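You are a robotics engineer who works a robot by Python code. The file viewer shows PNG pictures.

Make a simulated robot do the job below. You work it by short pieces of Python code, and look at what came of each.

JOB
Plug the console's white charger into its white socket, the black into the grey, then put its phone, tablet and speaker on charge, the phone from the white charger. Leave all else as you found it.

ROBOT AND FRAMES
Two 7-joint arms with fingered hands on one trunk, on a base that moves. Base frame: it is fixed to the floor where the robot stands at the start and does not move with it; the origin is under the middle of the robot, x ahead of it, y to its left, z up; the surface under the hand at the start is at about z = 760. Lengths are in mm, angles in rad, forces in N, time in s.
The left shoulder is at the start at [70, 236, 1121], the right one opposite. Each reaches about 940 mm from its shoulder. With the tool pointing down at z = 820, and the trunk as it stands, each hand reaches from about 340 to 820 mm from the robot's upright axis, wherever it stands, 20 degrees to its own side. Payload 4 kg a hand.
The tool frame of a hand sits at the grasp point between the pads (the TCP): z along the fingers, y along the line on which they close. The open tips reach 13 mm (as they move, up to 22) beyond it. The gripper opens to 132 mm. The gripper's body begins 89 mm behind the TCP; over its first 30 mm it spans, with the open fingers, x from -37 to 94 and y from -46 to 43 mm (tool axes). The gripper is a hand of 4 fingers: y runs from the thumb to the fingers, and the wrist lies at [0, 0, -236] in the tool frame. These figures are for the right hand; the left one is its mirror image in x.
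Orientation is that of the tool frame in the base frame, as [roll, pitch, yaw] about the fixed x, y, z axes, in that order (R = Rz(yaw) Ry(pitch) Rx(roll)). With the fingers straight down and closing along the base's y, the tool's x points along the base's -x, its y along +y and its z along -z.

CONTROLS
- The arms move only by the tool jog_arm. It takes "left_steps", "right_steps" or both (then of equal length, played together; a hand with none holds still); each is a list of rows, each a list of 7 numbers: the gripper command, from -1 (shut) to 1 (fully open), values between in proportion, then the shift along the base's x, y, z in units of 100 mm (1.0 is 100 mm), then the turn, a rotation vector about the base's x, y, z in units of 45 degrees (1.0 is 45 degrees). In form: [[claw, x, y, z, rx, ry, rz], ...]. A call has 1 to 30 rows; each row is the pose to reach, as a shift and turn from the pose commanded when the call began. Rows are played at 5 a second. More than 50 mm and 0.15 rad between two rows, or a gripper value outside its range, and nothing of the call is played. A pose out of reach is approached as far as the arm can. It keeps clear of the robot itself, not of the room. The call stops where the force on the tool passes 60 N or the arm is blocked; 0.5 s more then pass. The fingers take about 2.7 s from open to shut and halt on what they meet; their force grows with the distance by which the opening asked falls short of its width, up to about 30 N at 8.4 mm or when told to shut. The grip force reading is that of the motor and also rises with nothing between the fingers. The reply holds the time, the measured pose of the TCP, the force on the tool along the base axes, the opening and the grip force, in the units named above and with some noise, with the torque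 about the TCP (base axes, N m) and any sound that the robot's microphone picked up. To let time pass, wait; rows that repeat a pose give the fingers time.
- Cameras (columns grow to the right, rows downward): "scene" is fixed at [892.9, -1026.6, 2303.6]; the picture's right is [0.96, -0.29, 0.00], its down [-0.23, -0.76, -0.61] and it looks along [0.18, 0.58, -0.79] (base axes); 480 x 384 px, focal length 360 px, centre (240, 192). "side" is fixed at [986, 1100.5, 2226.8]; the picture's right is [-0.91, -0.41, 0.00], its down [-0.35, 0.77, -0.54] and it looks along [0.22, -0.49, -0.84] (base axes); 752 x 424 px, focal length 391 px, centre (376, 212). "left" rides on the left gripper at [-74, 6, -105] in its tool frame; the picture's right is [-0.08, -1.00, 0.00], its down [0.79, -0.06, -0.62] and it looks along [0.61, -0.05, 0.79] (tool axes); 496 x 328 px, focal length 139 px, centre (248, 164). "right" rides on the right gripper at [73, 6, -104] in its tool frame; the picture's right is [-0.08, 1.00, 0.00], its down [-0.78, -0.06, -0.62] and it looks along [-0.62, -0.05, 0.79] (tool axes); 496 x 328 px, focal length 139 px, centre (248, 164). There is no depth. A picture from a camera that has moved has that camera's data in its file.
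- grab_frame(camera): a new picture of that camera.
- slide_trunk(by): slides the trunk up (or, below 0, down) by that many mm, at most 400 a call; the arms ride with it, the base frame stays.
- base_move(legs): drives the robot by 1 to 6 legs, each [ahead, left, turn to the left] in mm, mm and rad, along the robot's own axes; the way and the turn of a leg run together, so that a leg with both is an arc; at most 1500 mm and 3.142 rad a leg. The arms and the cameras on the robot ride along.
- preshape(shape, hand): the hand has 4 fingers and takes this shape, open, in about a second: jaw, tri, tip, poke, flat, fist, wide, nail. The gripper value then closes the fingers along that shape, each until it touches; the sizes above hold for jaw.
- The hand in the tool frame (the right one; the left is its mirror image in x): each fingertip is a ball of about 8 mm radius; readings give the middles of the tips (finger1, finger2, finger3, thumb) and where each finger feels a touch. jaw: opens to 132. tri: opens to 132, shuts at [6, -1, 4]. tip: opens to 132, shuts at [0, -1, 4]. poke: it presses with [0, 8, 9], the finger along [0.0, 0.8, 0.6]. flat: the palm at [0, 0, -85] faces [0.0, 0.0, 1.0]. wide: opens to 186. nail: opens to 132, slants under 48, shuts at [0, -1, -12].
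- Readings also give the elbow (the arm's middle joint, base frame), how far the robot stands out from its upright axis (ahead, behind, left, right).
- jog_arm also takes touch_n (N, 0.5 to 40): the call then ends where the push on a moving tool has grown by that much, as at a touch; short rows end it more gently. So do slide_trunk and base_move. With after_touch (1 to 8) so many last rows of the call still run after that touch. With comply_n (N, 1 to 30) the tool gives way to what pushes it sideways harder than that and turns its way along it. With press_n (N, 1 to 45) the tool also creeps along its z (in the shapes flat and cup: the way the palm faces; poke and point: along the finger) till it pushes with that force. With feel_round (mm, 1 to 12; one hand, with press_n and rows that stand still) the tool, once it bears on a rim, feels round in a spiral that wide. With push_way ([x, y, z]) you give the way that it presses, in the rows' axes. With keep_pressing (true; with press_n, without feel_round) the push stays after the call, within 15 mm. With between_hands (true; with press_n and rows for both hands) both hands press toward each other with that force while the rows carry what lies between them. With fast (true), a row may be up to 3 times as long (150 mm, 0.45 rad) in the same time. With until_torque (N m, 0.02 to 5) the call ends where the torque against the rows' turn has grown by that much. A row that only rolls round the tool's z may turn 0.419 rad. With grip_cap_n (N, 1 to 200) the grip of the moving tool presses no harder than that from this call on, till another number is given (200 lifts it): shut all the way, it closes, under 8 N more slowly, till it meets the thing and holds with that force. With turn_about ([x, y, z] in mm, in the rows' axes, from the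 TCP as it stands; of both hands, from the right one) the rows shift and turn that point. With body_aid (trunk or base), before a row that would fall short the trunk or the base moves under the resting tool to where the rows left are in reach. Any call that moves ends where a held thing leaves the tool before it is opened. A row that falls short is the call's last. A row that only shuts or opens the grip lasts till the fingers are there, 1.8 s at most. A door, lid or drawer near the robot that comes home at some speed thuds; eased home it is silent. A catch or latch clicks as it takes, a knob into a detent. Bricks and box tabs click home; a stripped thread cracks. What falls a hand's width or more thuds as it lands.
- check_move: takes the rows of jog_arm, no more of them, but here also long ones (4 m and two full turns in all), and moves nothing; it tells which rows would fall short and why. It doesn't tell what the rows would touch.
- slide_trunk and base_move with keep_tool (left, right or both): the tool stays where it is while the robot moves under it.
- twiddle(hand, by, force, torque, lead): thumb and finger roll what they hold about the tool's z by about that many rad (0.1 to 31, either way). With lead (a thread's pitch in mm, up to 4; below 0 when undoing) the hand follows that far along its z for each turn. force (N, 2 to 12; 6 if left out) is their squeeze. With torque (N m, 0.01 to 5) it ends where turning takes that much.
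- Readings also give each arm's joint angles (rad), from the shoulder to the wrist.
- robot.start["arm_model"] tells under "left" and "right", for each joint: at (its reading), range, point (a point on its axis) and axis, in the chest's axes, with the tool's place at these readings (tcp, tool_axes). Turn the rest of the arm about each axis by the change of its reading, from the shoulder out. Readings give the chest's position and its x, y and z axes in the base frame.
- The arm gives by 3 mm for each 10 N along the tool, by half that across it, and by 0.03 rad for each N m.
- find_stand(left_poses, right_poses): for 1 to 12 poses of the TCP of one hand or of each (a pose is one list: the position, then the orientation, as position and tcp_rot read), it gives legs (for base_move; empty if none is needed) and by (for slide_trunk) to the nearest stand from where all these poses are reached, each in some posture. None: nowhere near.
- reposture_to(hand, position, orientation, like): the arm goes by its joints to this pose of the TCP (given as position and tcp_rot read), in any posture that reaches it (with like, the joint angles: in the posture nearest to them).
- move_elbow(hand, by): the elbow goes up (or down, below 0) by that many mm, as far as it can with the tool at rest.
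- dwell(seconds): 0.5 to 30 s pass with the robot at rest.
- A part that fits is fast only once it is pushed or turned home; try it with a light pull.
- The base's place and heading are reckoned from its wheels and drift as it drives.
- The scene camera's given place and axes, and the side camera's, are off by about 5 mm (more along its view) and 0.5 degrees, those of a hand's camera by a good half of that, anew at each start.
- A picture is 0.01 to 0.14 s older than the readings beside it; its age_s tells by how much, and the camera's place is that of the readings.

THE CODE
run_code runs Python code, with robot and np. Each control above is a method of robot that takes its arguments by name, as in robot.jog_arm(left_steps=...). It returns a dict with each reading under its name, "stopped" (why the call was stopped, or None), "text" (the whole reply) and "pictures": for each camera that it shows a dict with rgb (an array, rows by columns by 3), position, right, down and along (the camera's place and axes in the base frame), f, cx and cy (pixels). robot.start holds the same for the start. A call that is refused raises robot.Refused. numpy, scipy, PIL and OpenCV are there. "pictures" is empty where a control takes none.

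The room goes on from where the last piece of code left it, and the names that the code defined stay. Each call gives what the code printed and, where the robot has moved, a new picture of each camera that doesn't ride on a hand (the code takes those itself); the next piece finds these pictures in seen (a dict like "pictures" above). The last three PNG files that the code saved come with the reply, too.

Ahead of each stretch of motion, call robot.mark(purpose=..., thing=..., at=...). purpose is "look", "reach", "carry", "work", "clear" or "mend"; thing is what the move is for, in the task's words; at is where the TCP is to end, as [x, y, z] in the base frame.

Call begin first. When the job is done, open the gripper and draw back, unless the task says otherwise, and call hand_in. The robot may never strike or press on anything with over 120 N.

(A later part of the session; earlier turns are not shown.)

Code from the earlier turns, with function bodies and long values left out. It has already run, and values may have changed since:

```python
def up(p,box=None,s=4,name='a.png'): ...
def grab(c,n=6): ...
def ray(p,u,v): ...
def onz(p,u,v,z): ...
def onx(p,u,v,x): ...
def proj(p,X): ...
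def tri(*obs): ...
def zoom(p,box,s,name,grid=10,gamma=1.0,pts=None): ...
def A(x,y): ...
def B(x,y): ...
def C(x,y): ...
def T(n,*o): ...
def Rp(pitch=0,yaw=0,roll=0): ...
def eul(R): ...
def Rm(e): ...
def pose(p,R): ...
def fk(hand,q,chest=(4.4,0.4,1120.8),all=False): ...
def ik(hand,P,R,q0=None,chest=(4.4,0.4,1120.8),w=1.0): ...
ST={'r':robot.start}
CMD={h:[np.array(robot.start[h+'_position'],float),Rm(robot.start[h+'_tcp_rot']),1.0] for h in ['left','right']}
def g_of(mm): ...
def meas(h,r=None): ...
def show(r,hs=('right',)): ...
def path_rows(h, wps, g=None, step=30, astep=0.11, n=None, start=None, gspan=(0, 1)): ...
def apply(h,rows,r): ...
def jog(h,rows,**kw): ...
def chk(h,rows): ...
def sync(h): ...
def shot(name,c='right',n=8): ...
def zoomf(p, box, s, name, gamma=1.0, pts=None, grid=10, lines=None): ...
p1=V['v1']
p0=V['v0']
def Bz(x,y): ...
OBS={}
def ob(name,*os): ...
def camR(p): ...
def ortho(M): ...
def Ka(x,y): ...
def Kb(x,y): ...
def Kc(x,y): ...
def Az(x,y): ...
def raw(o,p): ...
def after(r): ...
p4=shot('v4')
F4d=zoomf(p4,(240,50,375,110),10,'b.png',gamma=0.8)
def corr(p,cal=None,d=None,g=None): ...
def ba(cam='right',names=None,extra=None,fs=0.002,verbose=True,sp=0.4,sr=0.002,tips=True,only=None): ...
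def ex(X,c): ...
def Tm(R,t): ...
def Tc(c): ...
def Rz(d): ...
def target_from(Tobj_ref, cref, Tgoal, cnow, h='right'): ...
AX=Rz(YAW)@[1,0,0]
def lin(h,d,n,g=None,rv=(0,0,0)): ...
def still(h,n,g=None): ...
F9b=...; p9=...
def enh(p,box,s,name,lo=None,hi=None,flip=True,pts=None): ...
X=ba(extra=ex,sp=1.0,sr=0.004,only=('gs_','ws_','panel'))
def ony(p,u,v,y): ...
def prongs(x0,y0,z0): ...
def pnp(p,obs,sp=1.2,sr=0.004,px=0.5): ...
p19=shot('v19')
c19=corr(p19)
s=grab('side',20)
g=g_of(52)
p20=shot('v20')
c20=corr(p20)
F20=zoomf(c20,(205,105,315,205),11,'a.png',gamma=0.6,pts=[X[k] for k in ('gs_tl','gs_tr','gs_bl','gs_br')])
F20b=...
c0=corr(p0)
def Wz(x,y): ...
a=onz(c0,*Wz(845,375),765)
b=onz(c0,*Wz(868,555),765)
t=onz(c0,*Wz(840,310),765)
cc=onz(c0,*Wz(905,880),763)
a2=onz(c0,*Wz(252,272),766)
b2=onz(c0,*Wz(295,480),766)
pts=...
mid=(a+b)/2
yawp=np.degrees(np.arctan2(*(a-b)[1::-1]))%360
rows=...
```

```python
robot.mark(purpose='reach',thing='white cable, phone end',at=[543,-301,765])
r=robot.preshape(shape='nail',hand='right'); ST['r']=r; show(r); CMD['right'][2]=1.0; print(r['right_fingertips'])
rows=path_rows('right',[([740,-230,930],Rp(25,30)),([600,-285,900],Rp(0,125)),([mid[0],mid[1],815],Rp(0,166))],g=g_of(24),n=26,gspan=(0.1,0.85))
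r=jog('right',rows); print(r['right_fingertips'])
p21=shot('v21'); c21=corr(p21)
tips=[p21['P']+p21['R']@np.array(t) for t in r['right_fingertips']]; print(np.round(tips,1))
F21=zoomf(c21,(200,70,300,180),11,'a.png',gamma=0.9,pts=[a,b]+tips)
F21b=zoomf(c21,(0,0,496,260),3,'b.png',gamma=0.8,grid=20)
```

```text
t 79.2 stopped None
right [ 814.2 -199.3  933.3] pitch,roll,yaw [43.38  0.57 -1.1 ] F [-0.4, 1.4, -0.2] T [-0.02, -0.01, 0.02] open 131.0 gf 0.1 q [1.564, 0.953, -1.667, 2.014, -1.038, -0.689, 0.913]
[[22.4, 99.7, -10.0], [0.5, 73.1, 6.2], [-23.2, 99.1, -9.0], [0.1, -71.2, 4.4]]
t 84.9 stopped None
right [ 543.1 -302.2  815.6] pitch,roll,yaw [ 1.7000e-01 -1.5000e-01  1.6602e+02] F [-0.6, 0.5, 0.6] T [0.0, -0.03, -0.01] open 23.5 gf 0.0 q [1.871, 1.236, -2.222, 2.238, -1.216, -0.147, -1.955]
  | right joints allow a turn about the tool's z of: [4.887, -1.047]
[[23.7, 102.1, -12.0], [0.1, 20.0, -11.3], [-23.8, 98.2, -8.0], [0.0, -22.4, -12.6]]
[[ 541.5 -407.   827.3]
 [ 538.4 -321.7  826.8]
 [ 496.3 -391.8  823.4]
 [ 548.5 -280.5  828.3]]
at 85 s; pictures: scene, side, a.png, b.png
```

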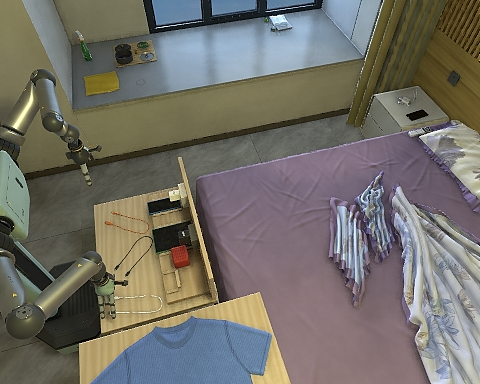

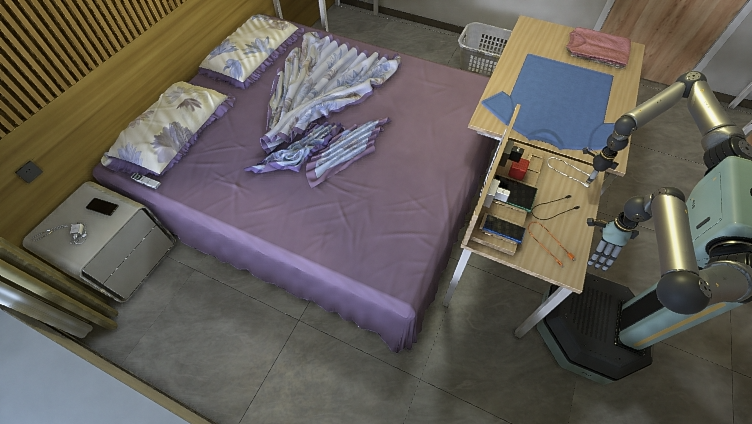

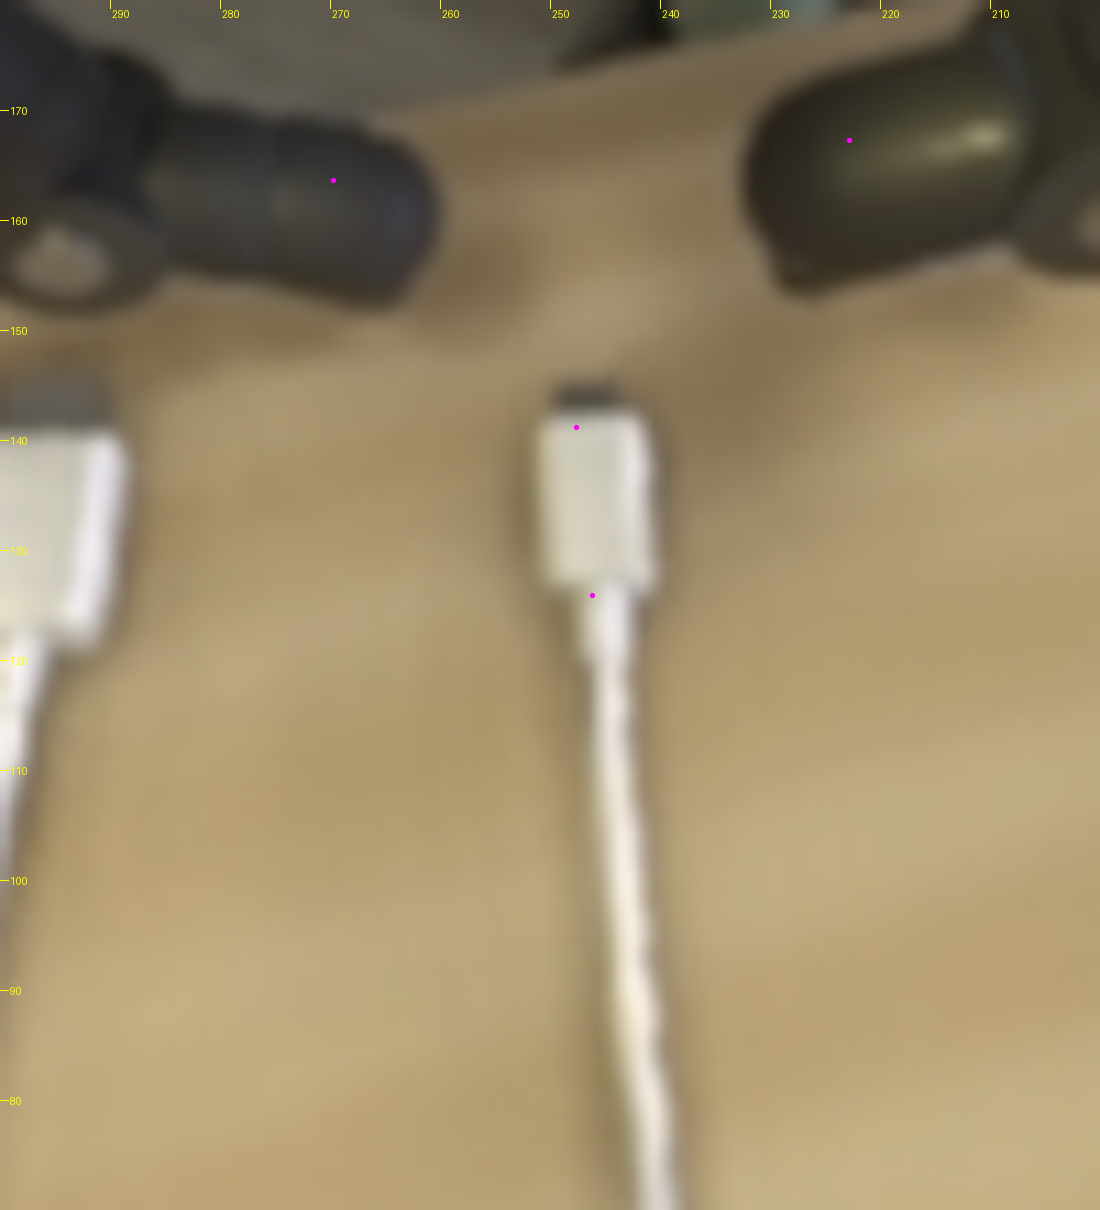

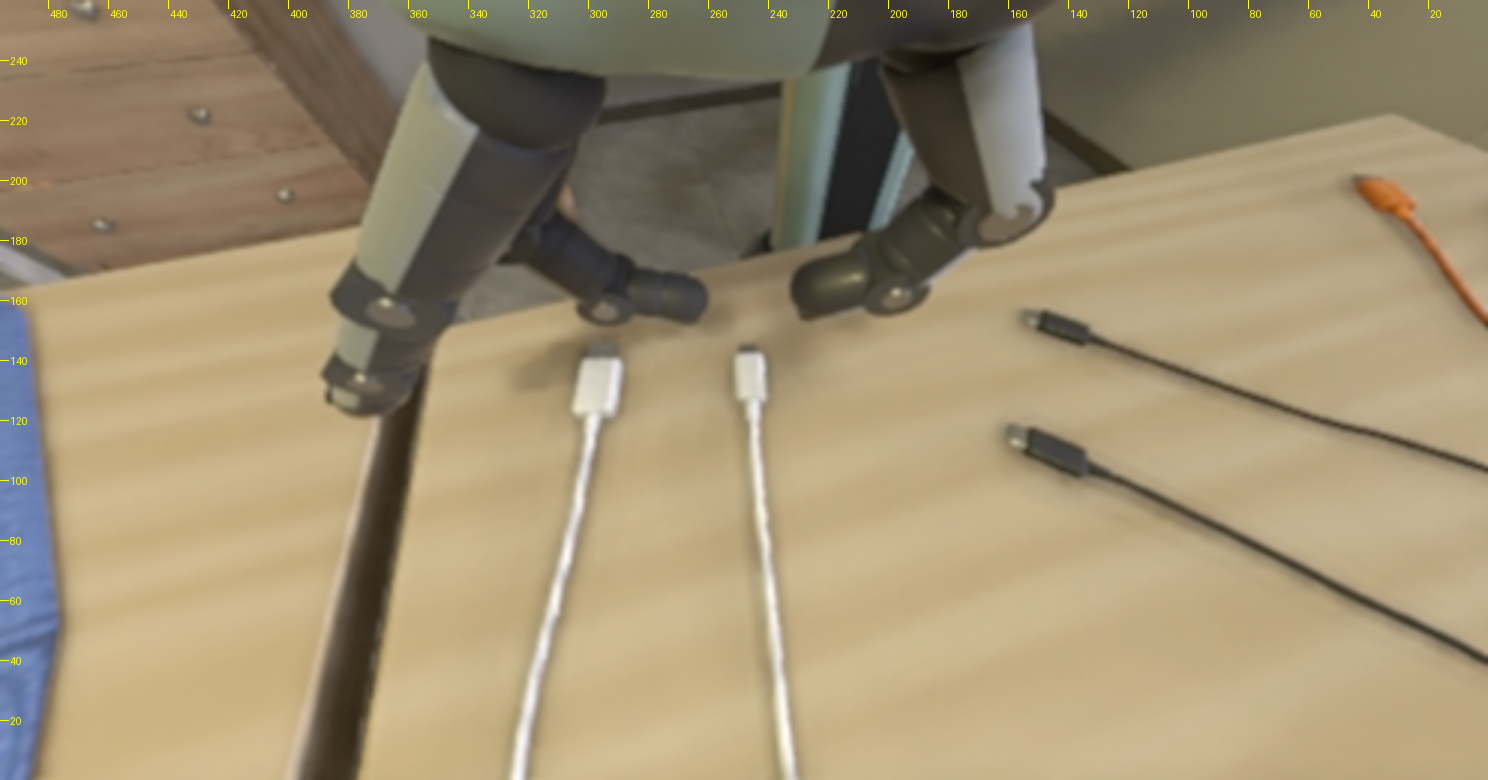

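```python
def P2(F,x,y): return F(x,y)[1:]
sl=onz(c21,*P2(F21,539,412),767); sr=onz(c21,*P2(F21,646,410),767); tl_=onz(c21,*P2(F21,546,588),767); tr_=onz(c21,*P2(F21,657,588),767)
sh=(sl+sr)/2; ta=(tl_+tr_)/2; tp=onz(c21,*P2(F21,586,382),765.3)
dirp=(sh-ta)/np.linalg.norm(sh-ta); co=onz(c21,*P2(F21,612,720),764)
print('shoulder',sh.round(1),'tail',ta.round(1),'tip',tp.round(1),'w',np.linalg.norm(sl-sr).round(1),'L',np.linalg.norm(sh-ta).round(1),'yaw',np.degrees(np.arctan2(dirp[1],dirp[0])),np.degrees(np.arctan2(*(tp-co)[1::-1])))
# offset between the camera's idea of the tips and the readings
for k,(x,y) in (('f2',(350,210)),('th',(838,185))):
    i=1 if k=='f2' else 3
    print(k,onz(c21,*P2(F21,x,y),tips[i][2]).round(1),tips[i].round(1))
```

```text
shoulder [ 533.1 -296.8  767. ] tail [ 554.1 -302.8  767. ] tip [ 528.1 -295.9  765.3] w 12.6 L 21.9 yaw 164.01714416084516 165.52475050916073
f2 [ 541.8 -321.1  826.8] [ 538.4 -321.7  826.8]
th [ 552.5 -283.3  828.3] [ 548.5 -280.5  828.3]
at 85 s; pictures: none, as the robot has not moved
```

```python
sync('right')
rows=path_rows('right',[([544.7,-301.1,766],Rp(0,164.7))],g=g_of(23),step=14)
r=jog('right',rows)
r=jog('right',still('right',4),press_n=3); print(r['right_fingertips'])
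p22=shot('v22'); c22=corr(p22)
tips=[p22['P']+p22['R']@np.array(t) for t in r['right_fingertips']]; print(np.round(tips,1))
F22=zoomf(c22,(205,125,290,195),14,'a.png',gamma=0.9,pts=[sl,sr,tl_,tr_]+tips)
```

```text
t 86.6 stopped None
right [ 547.4 -301.2  767.3] pitch,roll,yaw [-1.1000e-01  9.0000e-02  1.6442e+02] F [0.2, -0.3, 0.3] T [-0.01, -0.01, 0.04] open 23.9 gf 0.1 q [1.696, 1.194, -2.201, 2.154, -1.105, -0.239, -1.981]
  | right joints allow a turn about the tool's z of: [4.887, -1.047]
t 87.9 stopped None
right [ 546.3 -302.9  763.5] pitch,roll,yaw [-1.1000e-01  9.0000e-02  1.6442e+02] F [-0.4, 0.2, -0.6] T [0.05, 0.01, -0.03] open 23.9 gf 0.0 q [1.688, 1.192, -2.203, 2.149, -1.096, -0.244, -1.986]
  | left_mean force: [-0.06, -0.02, 0.36]
  | right_mean force: [0.02, 0.36, -0.17]
  | right joints allow a turn about the tool's z of: [4.887, -1.047]
[[23.7, 102.1, -12.0], [0.1, 20.0, -11.3], [-23.1, 102.1, -11.4], [0.0, -22.4, -12.6]]
[[ 541.7 -407.6  775.7]
 [ 541.  -322.2  774.8]
 [ 496.6 -395.   775. ]
 [ 552.3 -281.3  776.1]]
at 88 s; pictures: scene, side, a.png
```

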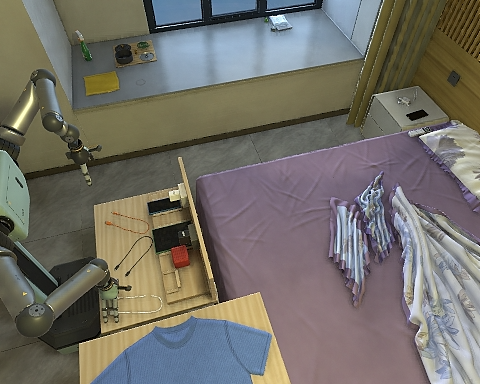

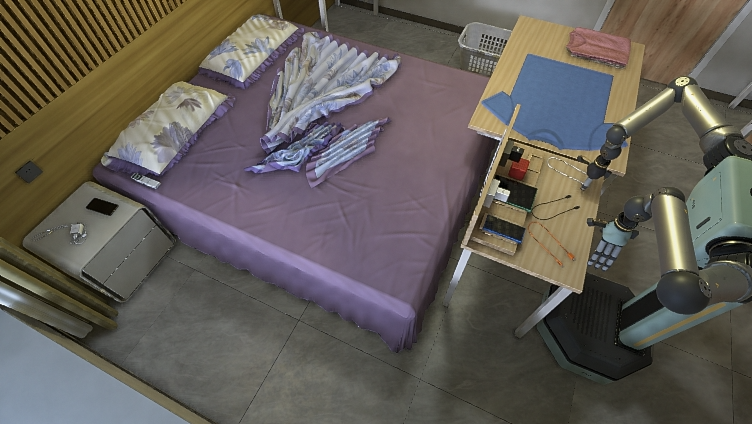

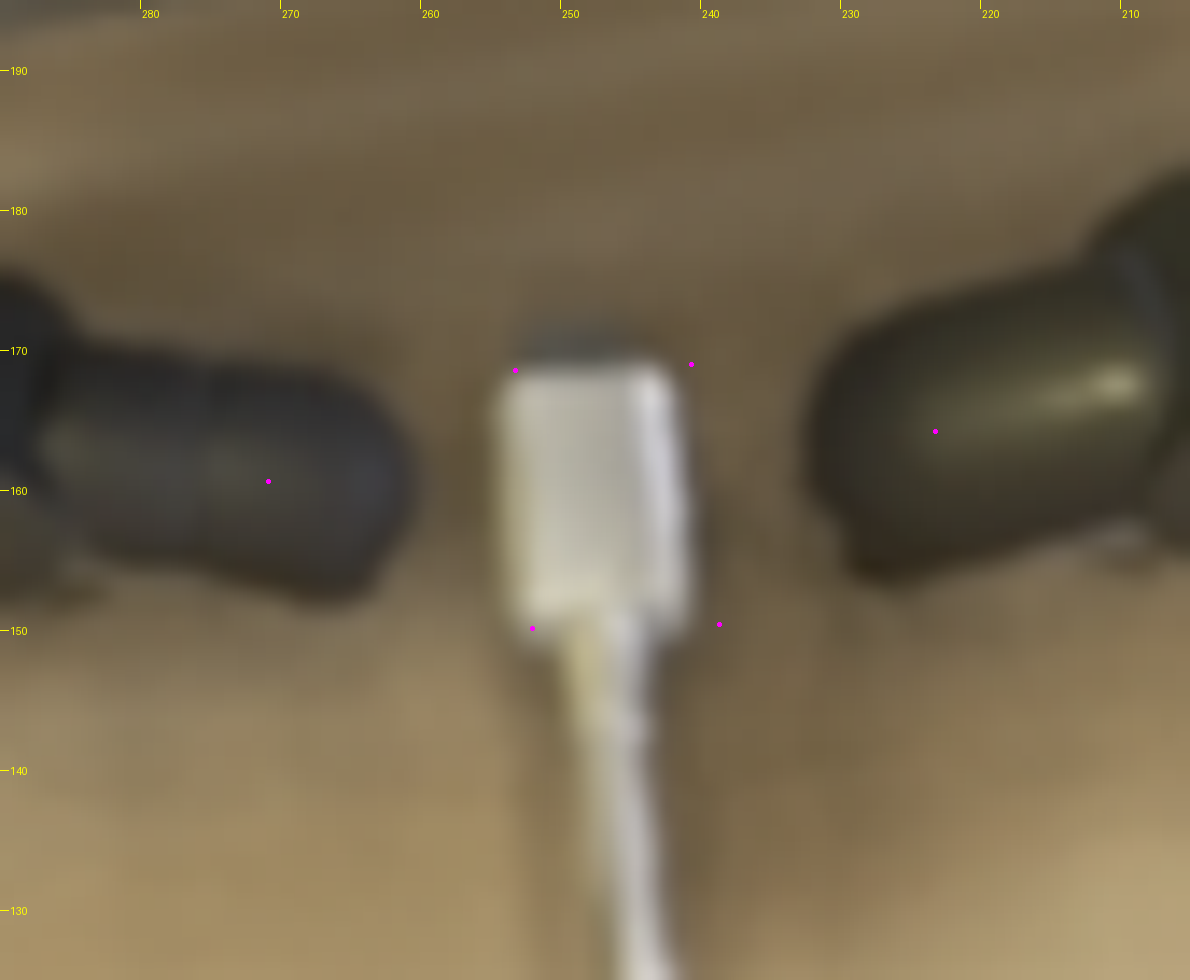

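```python
g=CMD['right'][2]
r=jog('right',[[g,-0.012,-0.009,0,0,0,0]]*7,press_n=3); print(r['right_fingertips'])
p23=shot('v23'); c23=corr(p23)
F23=zoomf(c23,(205,125,290,195),14,'a.png',gamma=0.9)
```

```text
t 89.8 stopped None
right [ 544.1 -302.5  757.3] pitch,roll,yaw [-1.1000e-01 -3.0000e-02  1.6442e+02] F [0.0, -0.3, 3.0] T [0.02, -0.02, -0.01] open 24.2 gf 0.1 q [1.672, 1.192, -2.206, 2.14, -1.079, -0.253, -1.997]
  | left_mean force: [-0.13, 0.02, 0.05]
  | right_mean force: [0.08, 0.02, 0.44]
  | right_touch: [-, -, -, [-0.2, -20.7, -3.3]]
  | right joints allow a turn about the tool's z of: [4.887, -1.047]
[[23.7, 102.1, -12.0], [0.1, 20.0, -11.3], [-23.1, 102.1, -11.4], [0.2, -21.2, -11.9]]
at 90 s; pictures: scene, side, a.png
```

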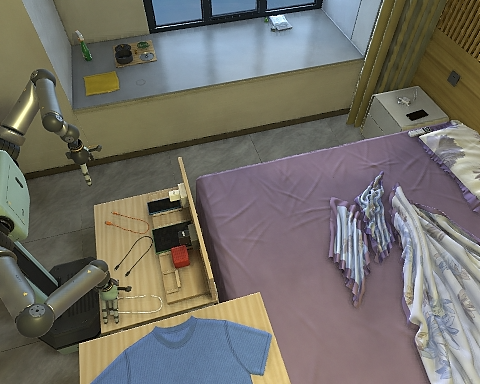

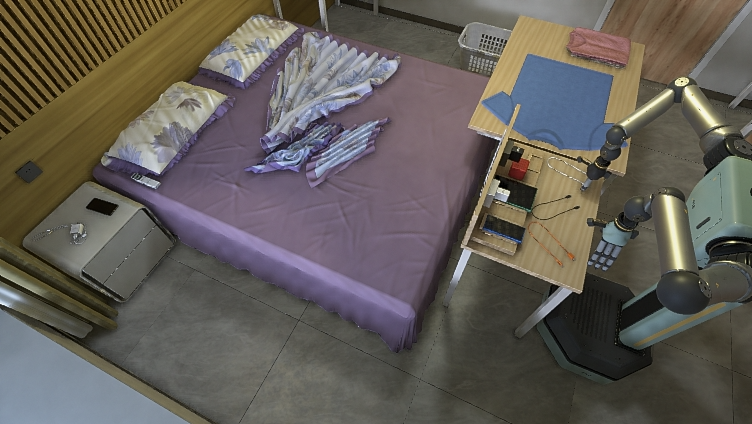

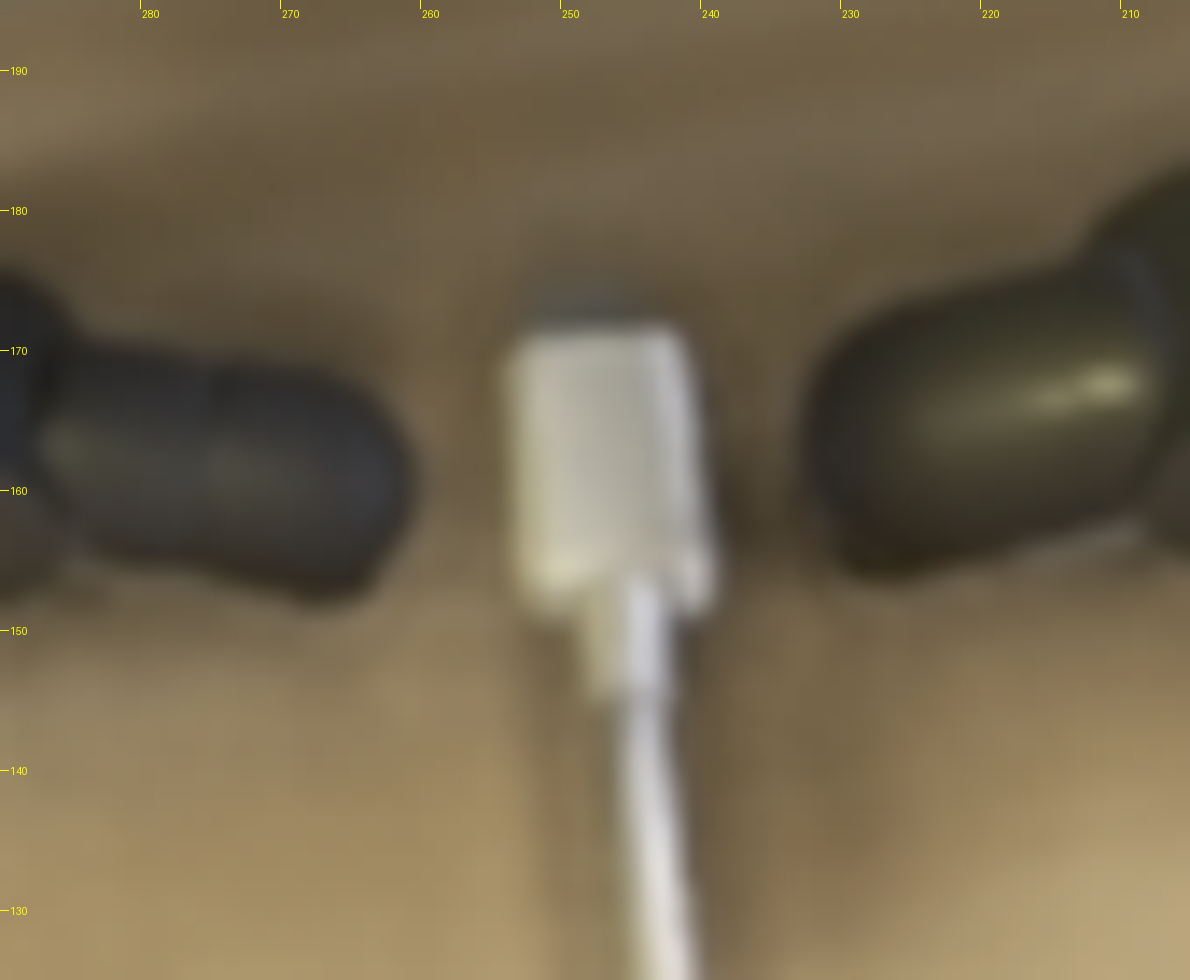

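```python
r=jog('right',still('right',3,-1),press_n=3,grip_cap_n=5); print(r['right_fingertips']); sync('right')
p24=shot('v24'); c24=corr(p24)
F24=zoomf(c24,(205,125,290,195),14,'a.png',gamma=0.9)
```

```text
t 90.9 stopped None
right [ 543.9 -302.4  757.3] pitch,roll,yaw [-1.1000e-01  9.0000e-02  1.6442e+02] F [-0.1, -0.2, 0.9] T [0.04, 0.01, -0.02] open 9.1 gf 4.8 q [1.67, 1.19, -2.206, 2.14, -1.08, -0.255, -1.995]
  | left_mean force: [-0.11, 0.05, -0.18]
  | right_mean force: [0.21, 0.33, 2.71]
  | right_touch: [-, [-0.4, 5.8, -8.7], -, [0.7, -8.7, -7.9]]
  | right joints allow a turn about the tool's z of: [4.887, -1.047]
[[23.7, 102.1, -12.0], [-0.5, 10.8, -11.3], [-23.1, 102.1, -11.4], [-0.2, -16.0, -12.0]]
at 91 s; pictures: scene, side, a.png
```

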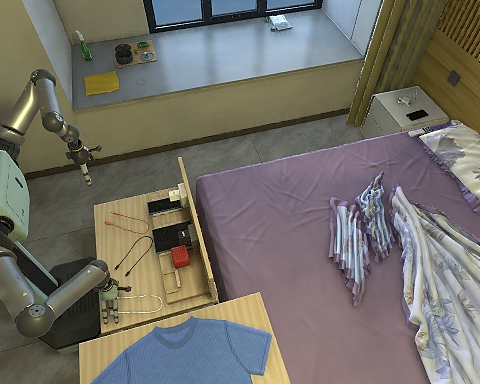

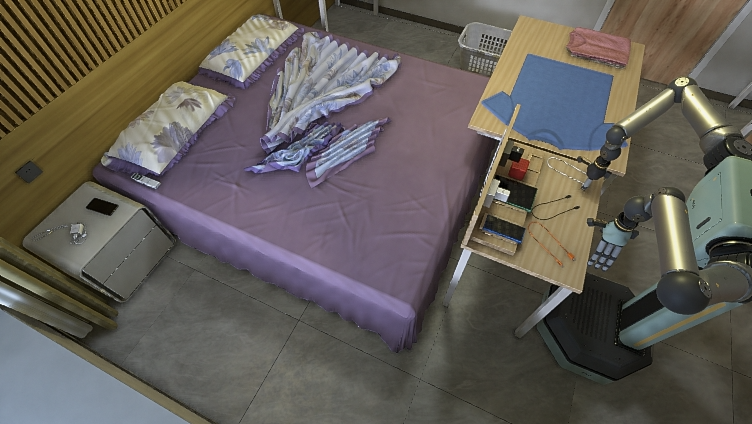

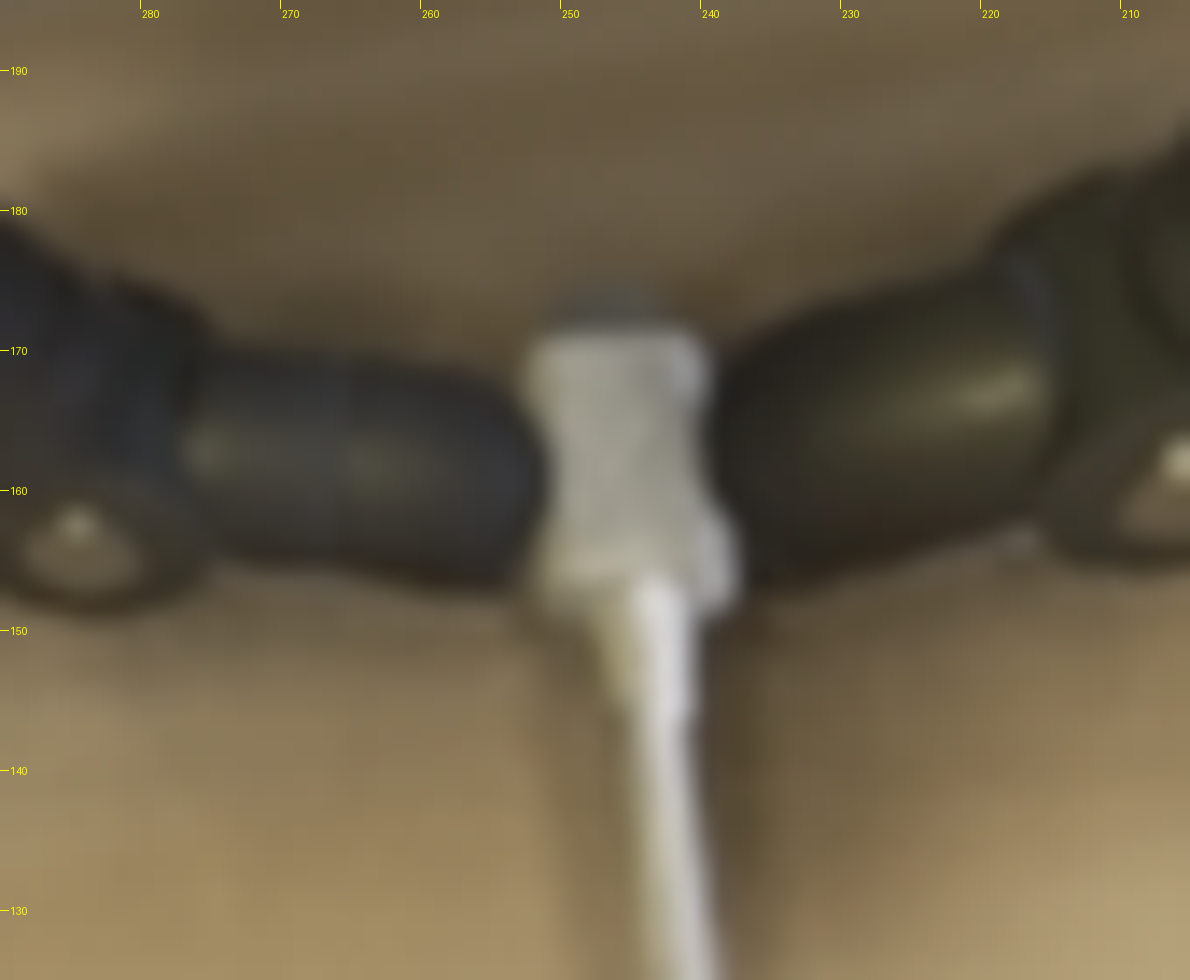

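```python
robot.mark(purpose='carry',thing='white cable, phone end',at=[725,113,790])
r=jog('right',still('right',2)+[[-1,0,0,z/100,0,0,0] for z in (4,11,19,28,38)],grip_cap_n=14); print(r['right_fingertips'])
p25=shot('v25'); c25=corr(p25)
F25=zoomf(c25,(205,125,290,195),14,'a.png',gamma=0.9)
s=grab('side',20); zoom(s,(555,150,615,200),18,'c.png',gamma=0.9)
```

```text
t 92.8 stopped None
right [ 544.9 -303.5  792.5] pitch,roll,yaw [-1.1000e-01 -3.0000e-02  1.6442e+02] F [-0.2, 0.1, -0.3] T [0.01, 0.01, 0.0] open 5.7 gf 14.2 q [1.7, 1.246, -2.096, 2.203, -1.213, -0.206, -1.96]
  | right_touch: [-, [-0.3, 4.6, -7.4], -, [0.2, -8.2, -7.6]]
  | right joints allow a turn about the tool's z of: [4.887, -1.047]
[[23.4, 86.6, -0.1], [0.9, 10.2, -11.8], [-23.6, 89.1, -0.1], [-0.2, -13.9, -13.4]]
at 93 s; pictures: scene, side, a.png, c.png
```

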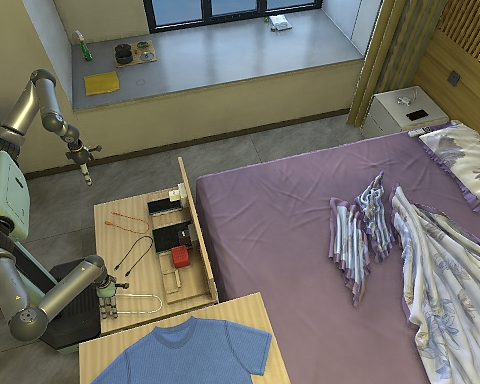

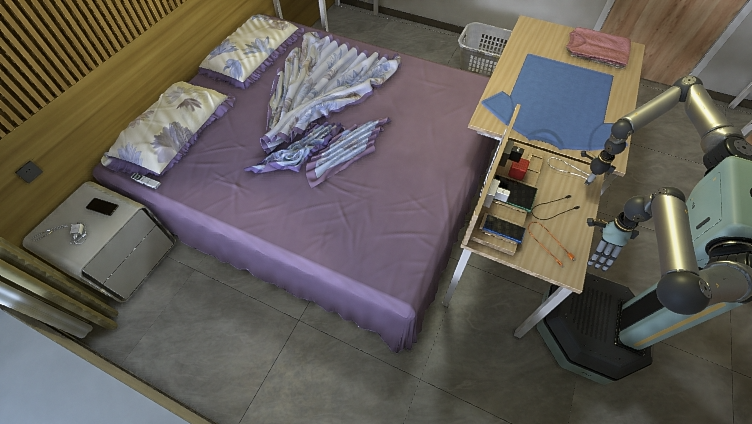

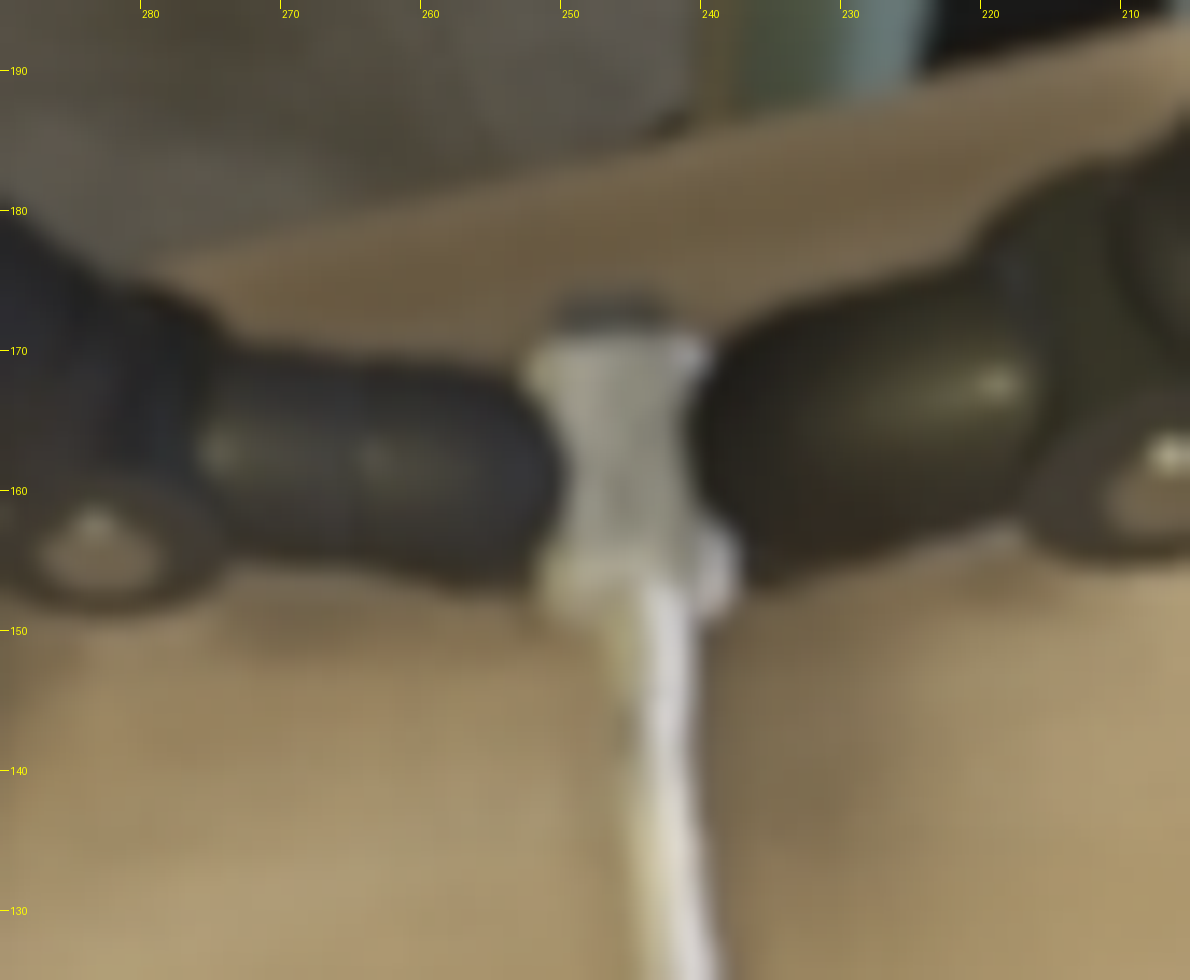

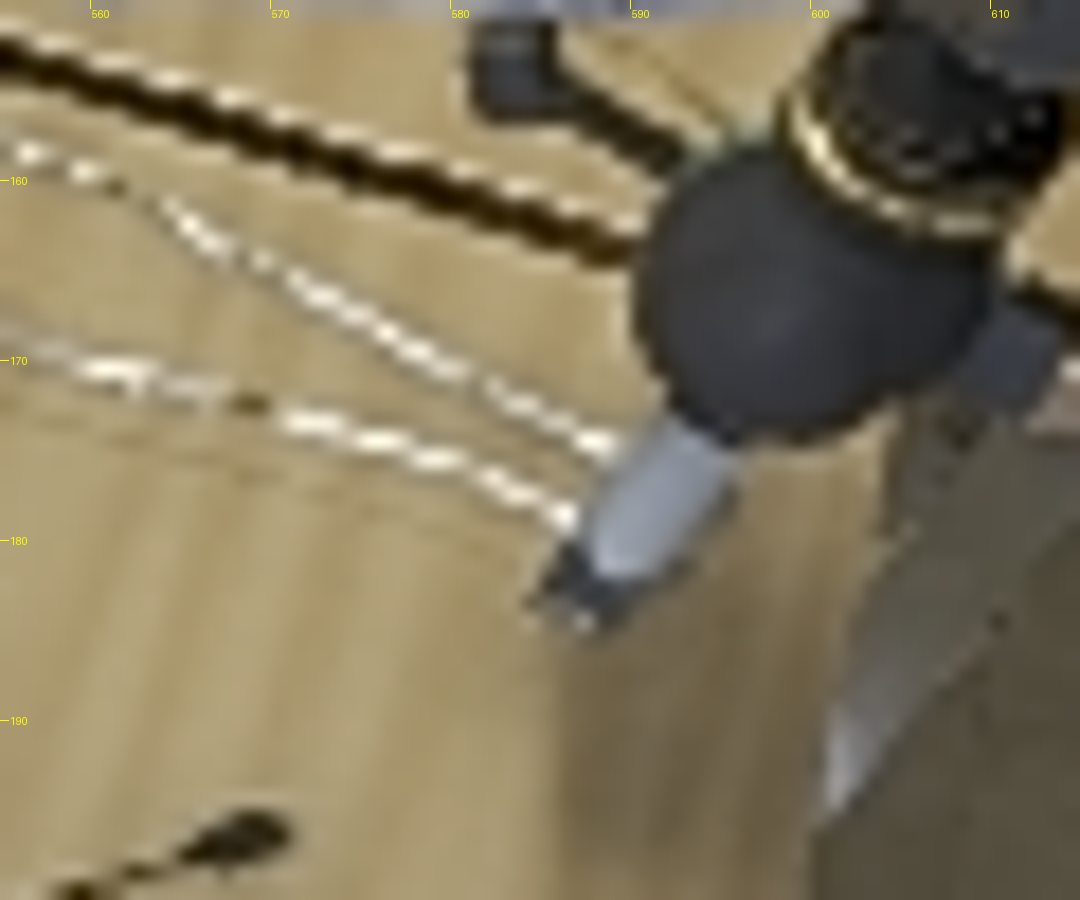

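```python
ob('ph_port',F4d(775,331),F9b(47,432))
OBS['tab_port']=[o for o in OBS['tab_port'] if o[0] is not p1]
X=ba(extra=ex,sp=1.0,sr=0.004,only=('ph_','tab_','sp_','wc_'))
c4=corr(p4); c9=corr(p9)
bl=onz(c4,*P2(F4d,125,516),760.6); print('shelf bottom left',bl.round(1),'top left',onx(c4,*P2(F4d,76,347),bl[0]).round(1))
for x,y in ((600,503),(1000,478),(1340,447)): print(onz(c4,*P2(F4d,x,y),760.6).round(1))
br=onz(c9,*P2(F9b,937,405),760.6); print('shelf bottom right',br.round(1),onx(c9,*P2(F9b,937,371),br[0]).round(1))
xp=X['ph_port'][0]
for n,(x,y) in dict(bl=(440,375),br=(1125,322),tl=(440,295),tr=(1135,240)).items(): print('phone',n,onx(c4,*P2(F4d,x,y),xp).round(1))
```

```text
cost 52.9 cal [-0.38  1.56 -7.61] [-0.339  0.181 -0.265] -0.0004 sd [0.91 0.89 2.23] [0.2  0.15 0.11] drift {0: array([-0.0487,  0.5529, -0.0015])}
tab_rail [772.9 -14.7 791.1] [2.6 1.1 1.3] [[0.1, 0.3], [-0.2, 0.2], [0.1, 0.2], [-0.0, -0.2]]
ph_rail [774.5  62.5 791.2] [2.7 1.1 1.3] [[-0.1, 0.1], [0.1, -0.3], [-0.0, 0.0]]
sp_port [ 824.5 -219.5  811.5] [2.4 1.1 1.1] [[0.4, 0.0], [-0.1, 0.2], [-0.0, 0.1], [0.2, 0.1], [-0.0, -0.3], [-0.2, 0.0]]
tab_port [751.7 -91.  794.4] [2.3 1.1 1.2] [[-0.0, 0.2], [-0.2, -0.3], [0.2, -0.1]]
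wc_port [875.4  47.3 929.2] [3.3 3.  1.1] [[0.0, -0.1], [-0.1, -0.0], [0.1, 0.1]]
ph_port [756.5 109.6 792.5] [2.5 1.3 1.6] [[-0.0, 0.0], [0.0, -0.0]]
shelf bottom left [768.9 197.6 760.6] top left [768.9 197.  786.7]
[764.7 137.6 760.6]
[763.1  87.9 760.6]
[763.1  45.3 760.6]
shelf bottom right [ 762.9 -400.7  760.6] [ 762.9 -400.9  783.6]
phone bl [756.5 147.2 790.5]
phone br [756.5  70.  789.5]
phone tl [756.5 145.2 801.3]
phone tr [756.5  68.1 800.7]
at 93 s; pictures: none, as the robot has not moved
```

```python
sync('right')
def yawpath(h,wps,g=None,n=None,gspan=(0,1),step=35,astep=0.125):
    return path_rows(h,[(P_,Rp(*a)) for P_,a in wps],g=g,n=n,gspan=gspan,step=step,astep=astep)
rows=yawpath('right',[([565,-255,840],(0,125)),([610,-90,860],(0,65)),([665,70,835],(0,12)),([700,111.5,800],(0,-1.2))],n=28)
t=chk('right',rows)
if t.startswith('every'):
    r=jog('right',rows); print(r['right_fingertips'])
    p26=shot('v26'); c26=corr(p26)
    F26=zoomf(c26,(195,130,305,225),12,'a.png',gamma=0.8,pts=[X['ph_port']])
    F26b=zoomf(c26,(0,0,496,260),3,'b.png',gamma=0.8,grid=20)
    s=grab('side',10); zoom(s,(455,130,615,300),6,'c.png')
```

```text
check: every row is in reach
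right fingertips at the last pose, as now bent (base frame): [[678.0, 200.0, 801.0], [700.0, 123.0, 812.0], [724.0, 202.0, 802.0], [699.0, 99.0, 814.0]]
t 99.0 stopped None
right [698.7 114.5 801.3] pitch,roll,yaw [ 0.11  0.03 -0.72] F [0.0, 0.1, -0.3] T [0.04, 0.01, 0.02] open 5.5 gf 14.1 q [1.609, -0.082, -1.944, 1.274, -1.215, 0.14, 1.388]
  | right_touch: [-, [-0.1, 3.7, -6.0], -, [-0.3, -8.1, -7.3]]
  | right joints allow a turn about the tool's z of: [1.745, -4.712]
[[23.1, 77.6, 3.4], [0.9, 10.2, -11.8], [-23.6, 89.1, -0.1], [0.4, -14.5, -12.2]]
at 99 s; pictures: scene, side, a.png, b.png, c.png
```

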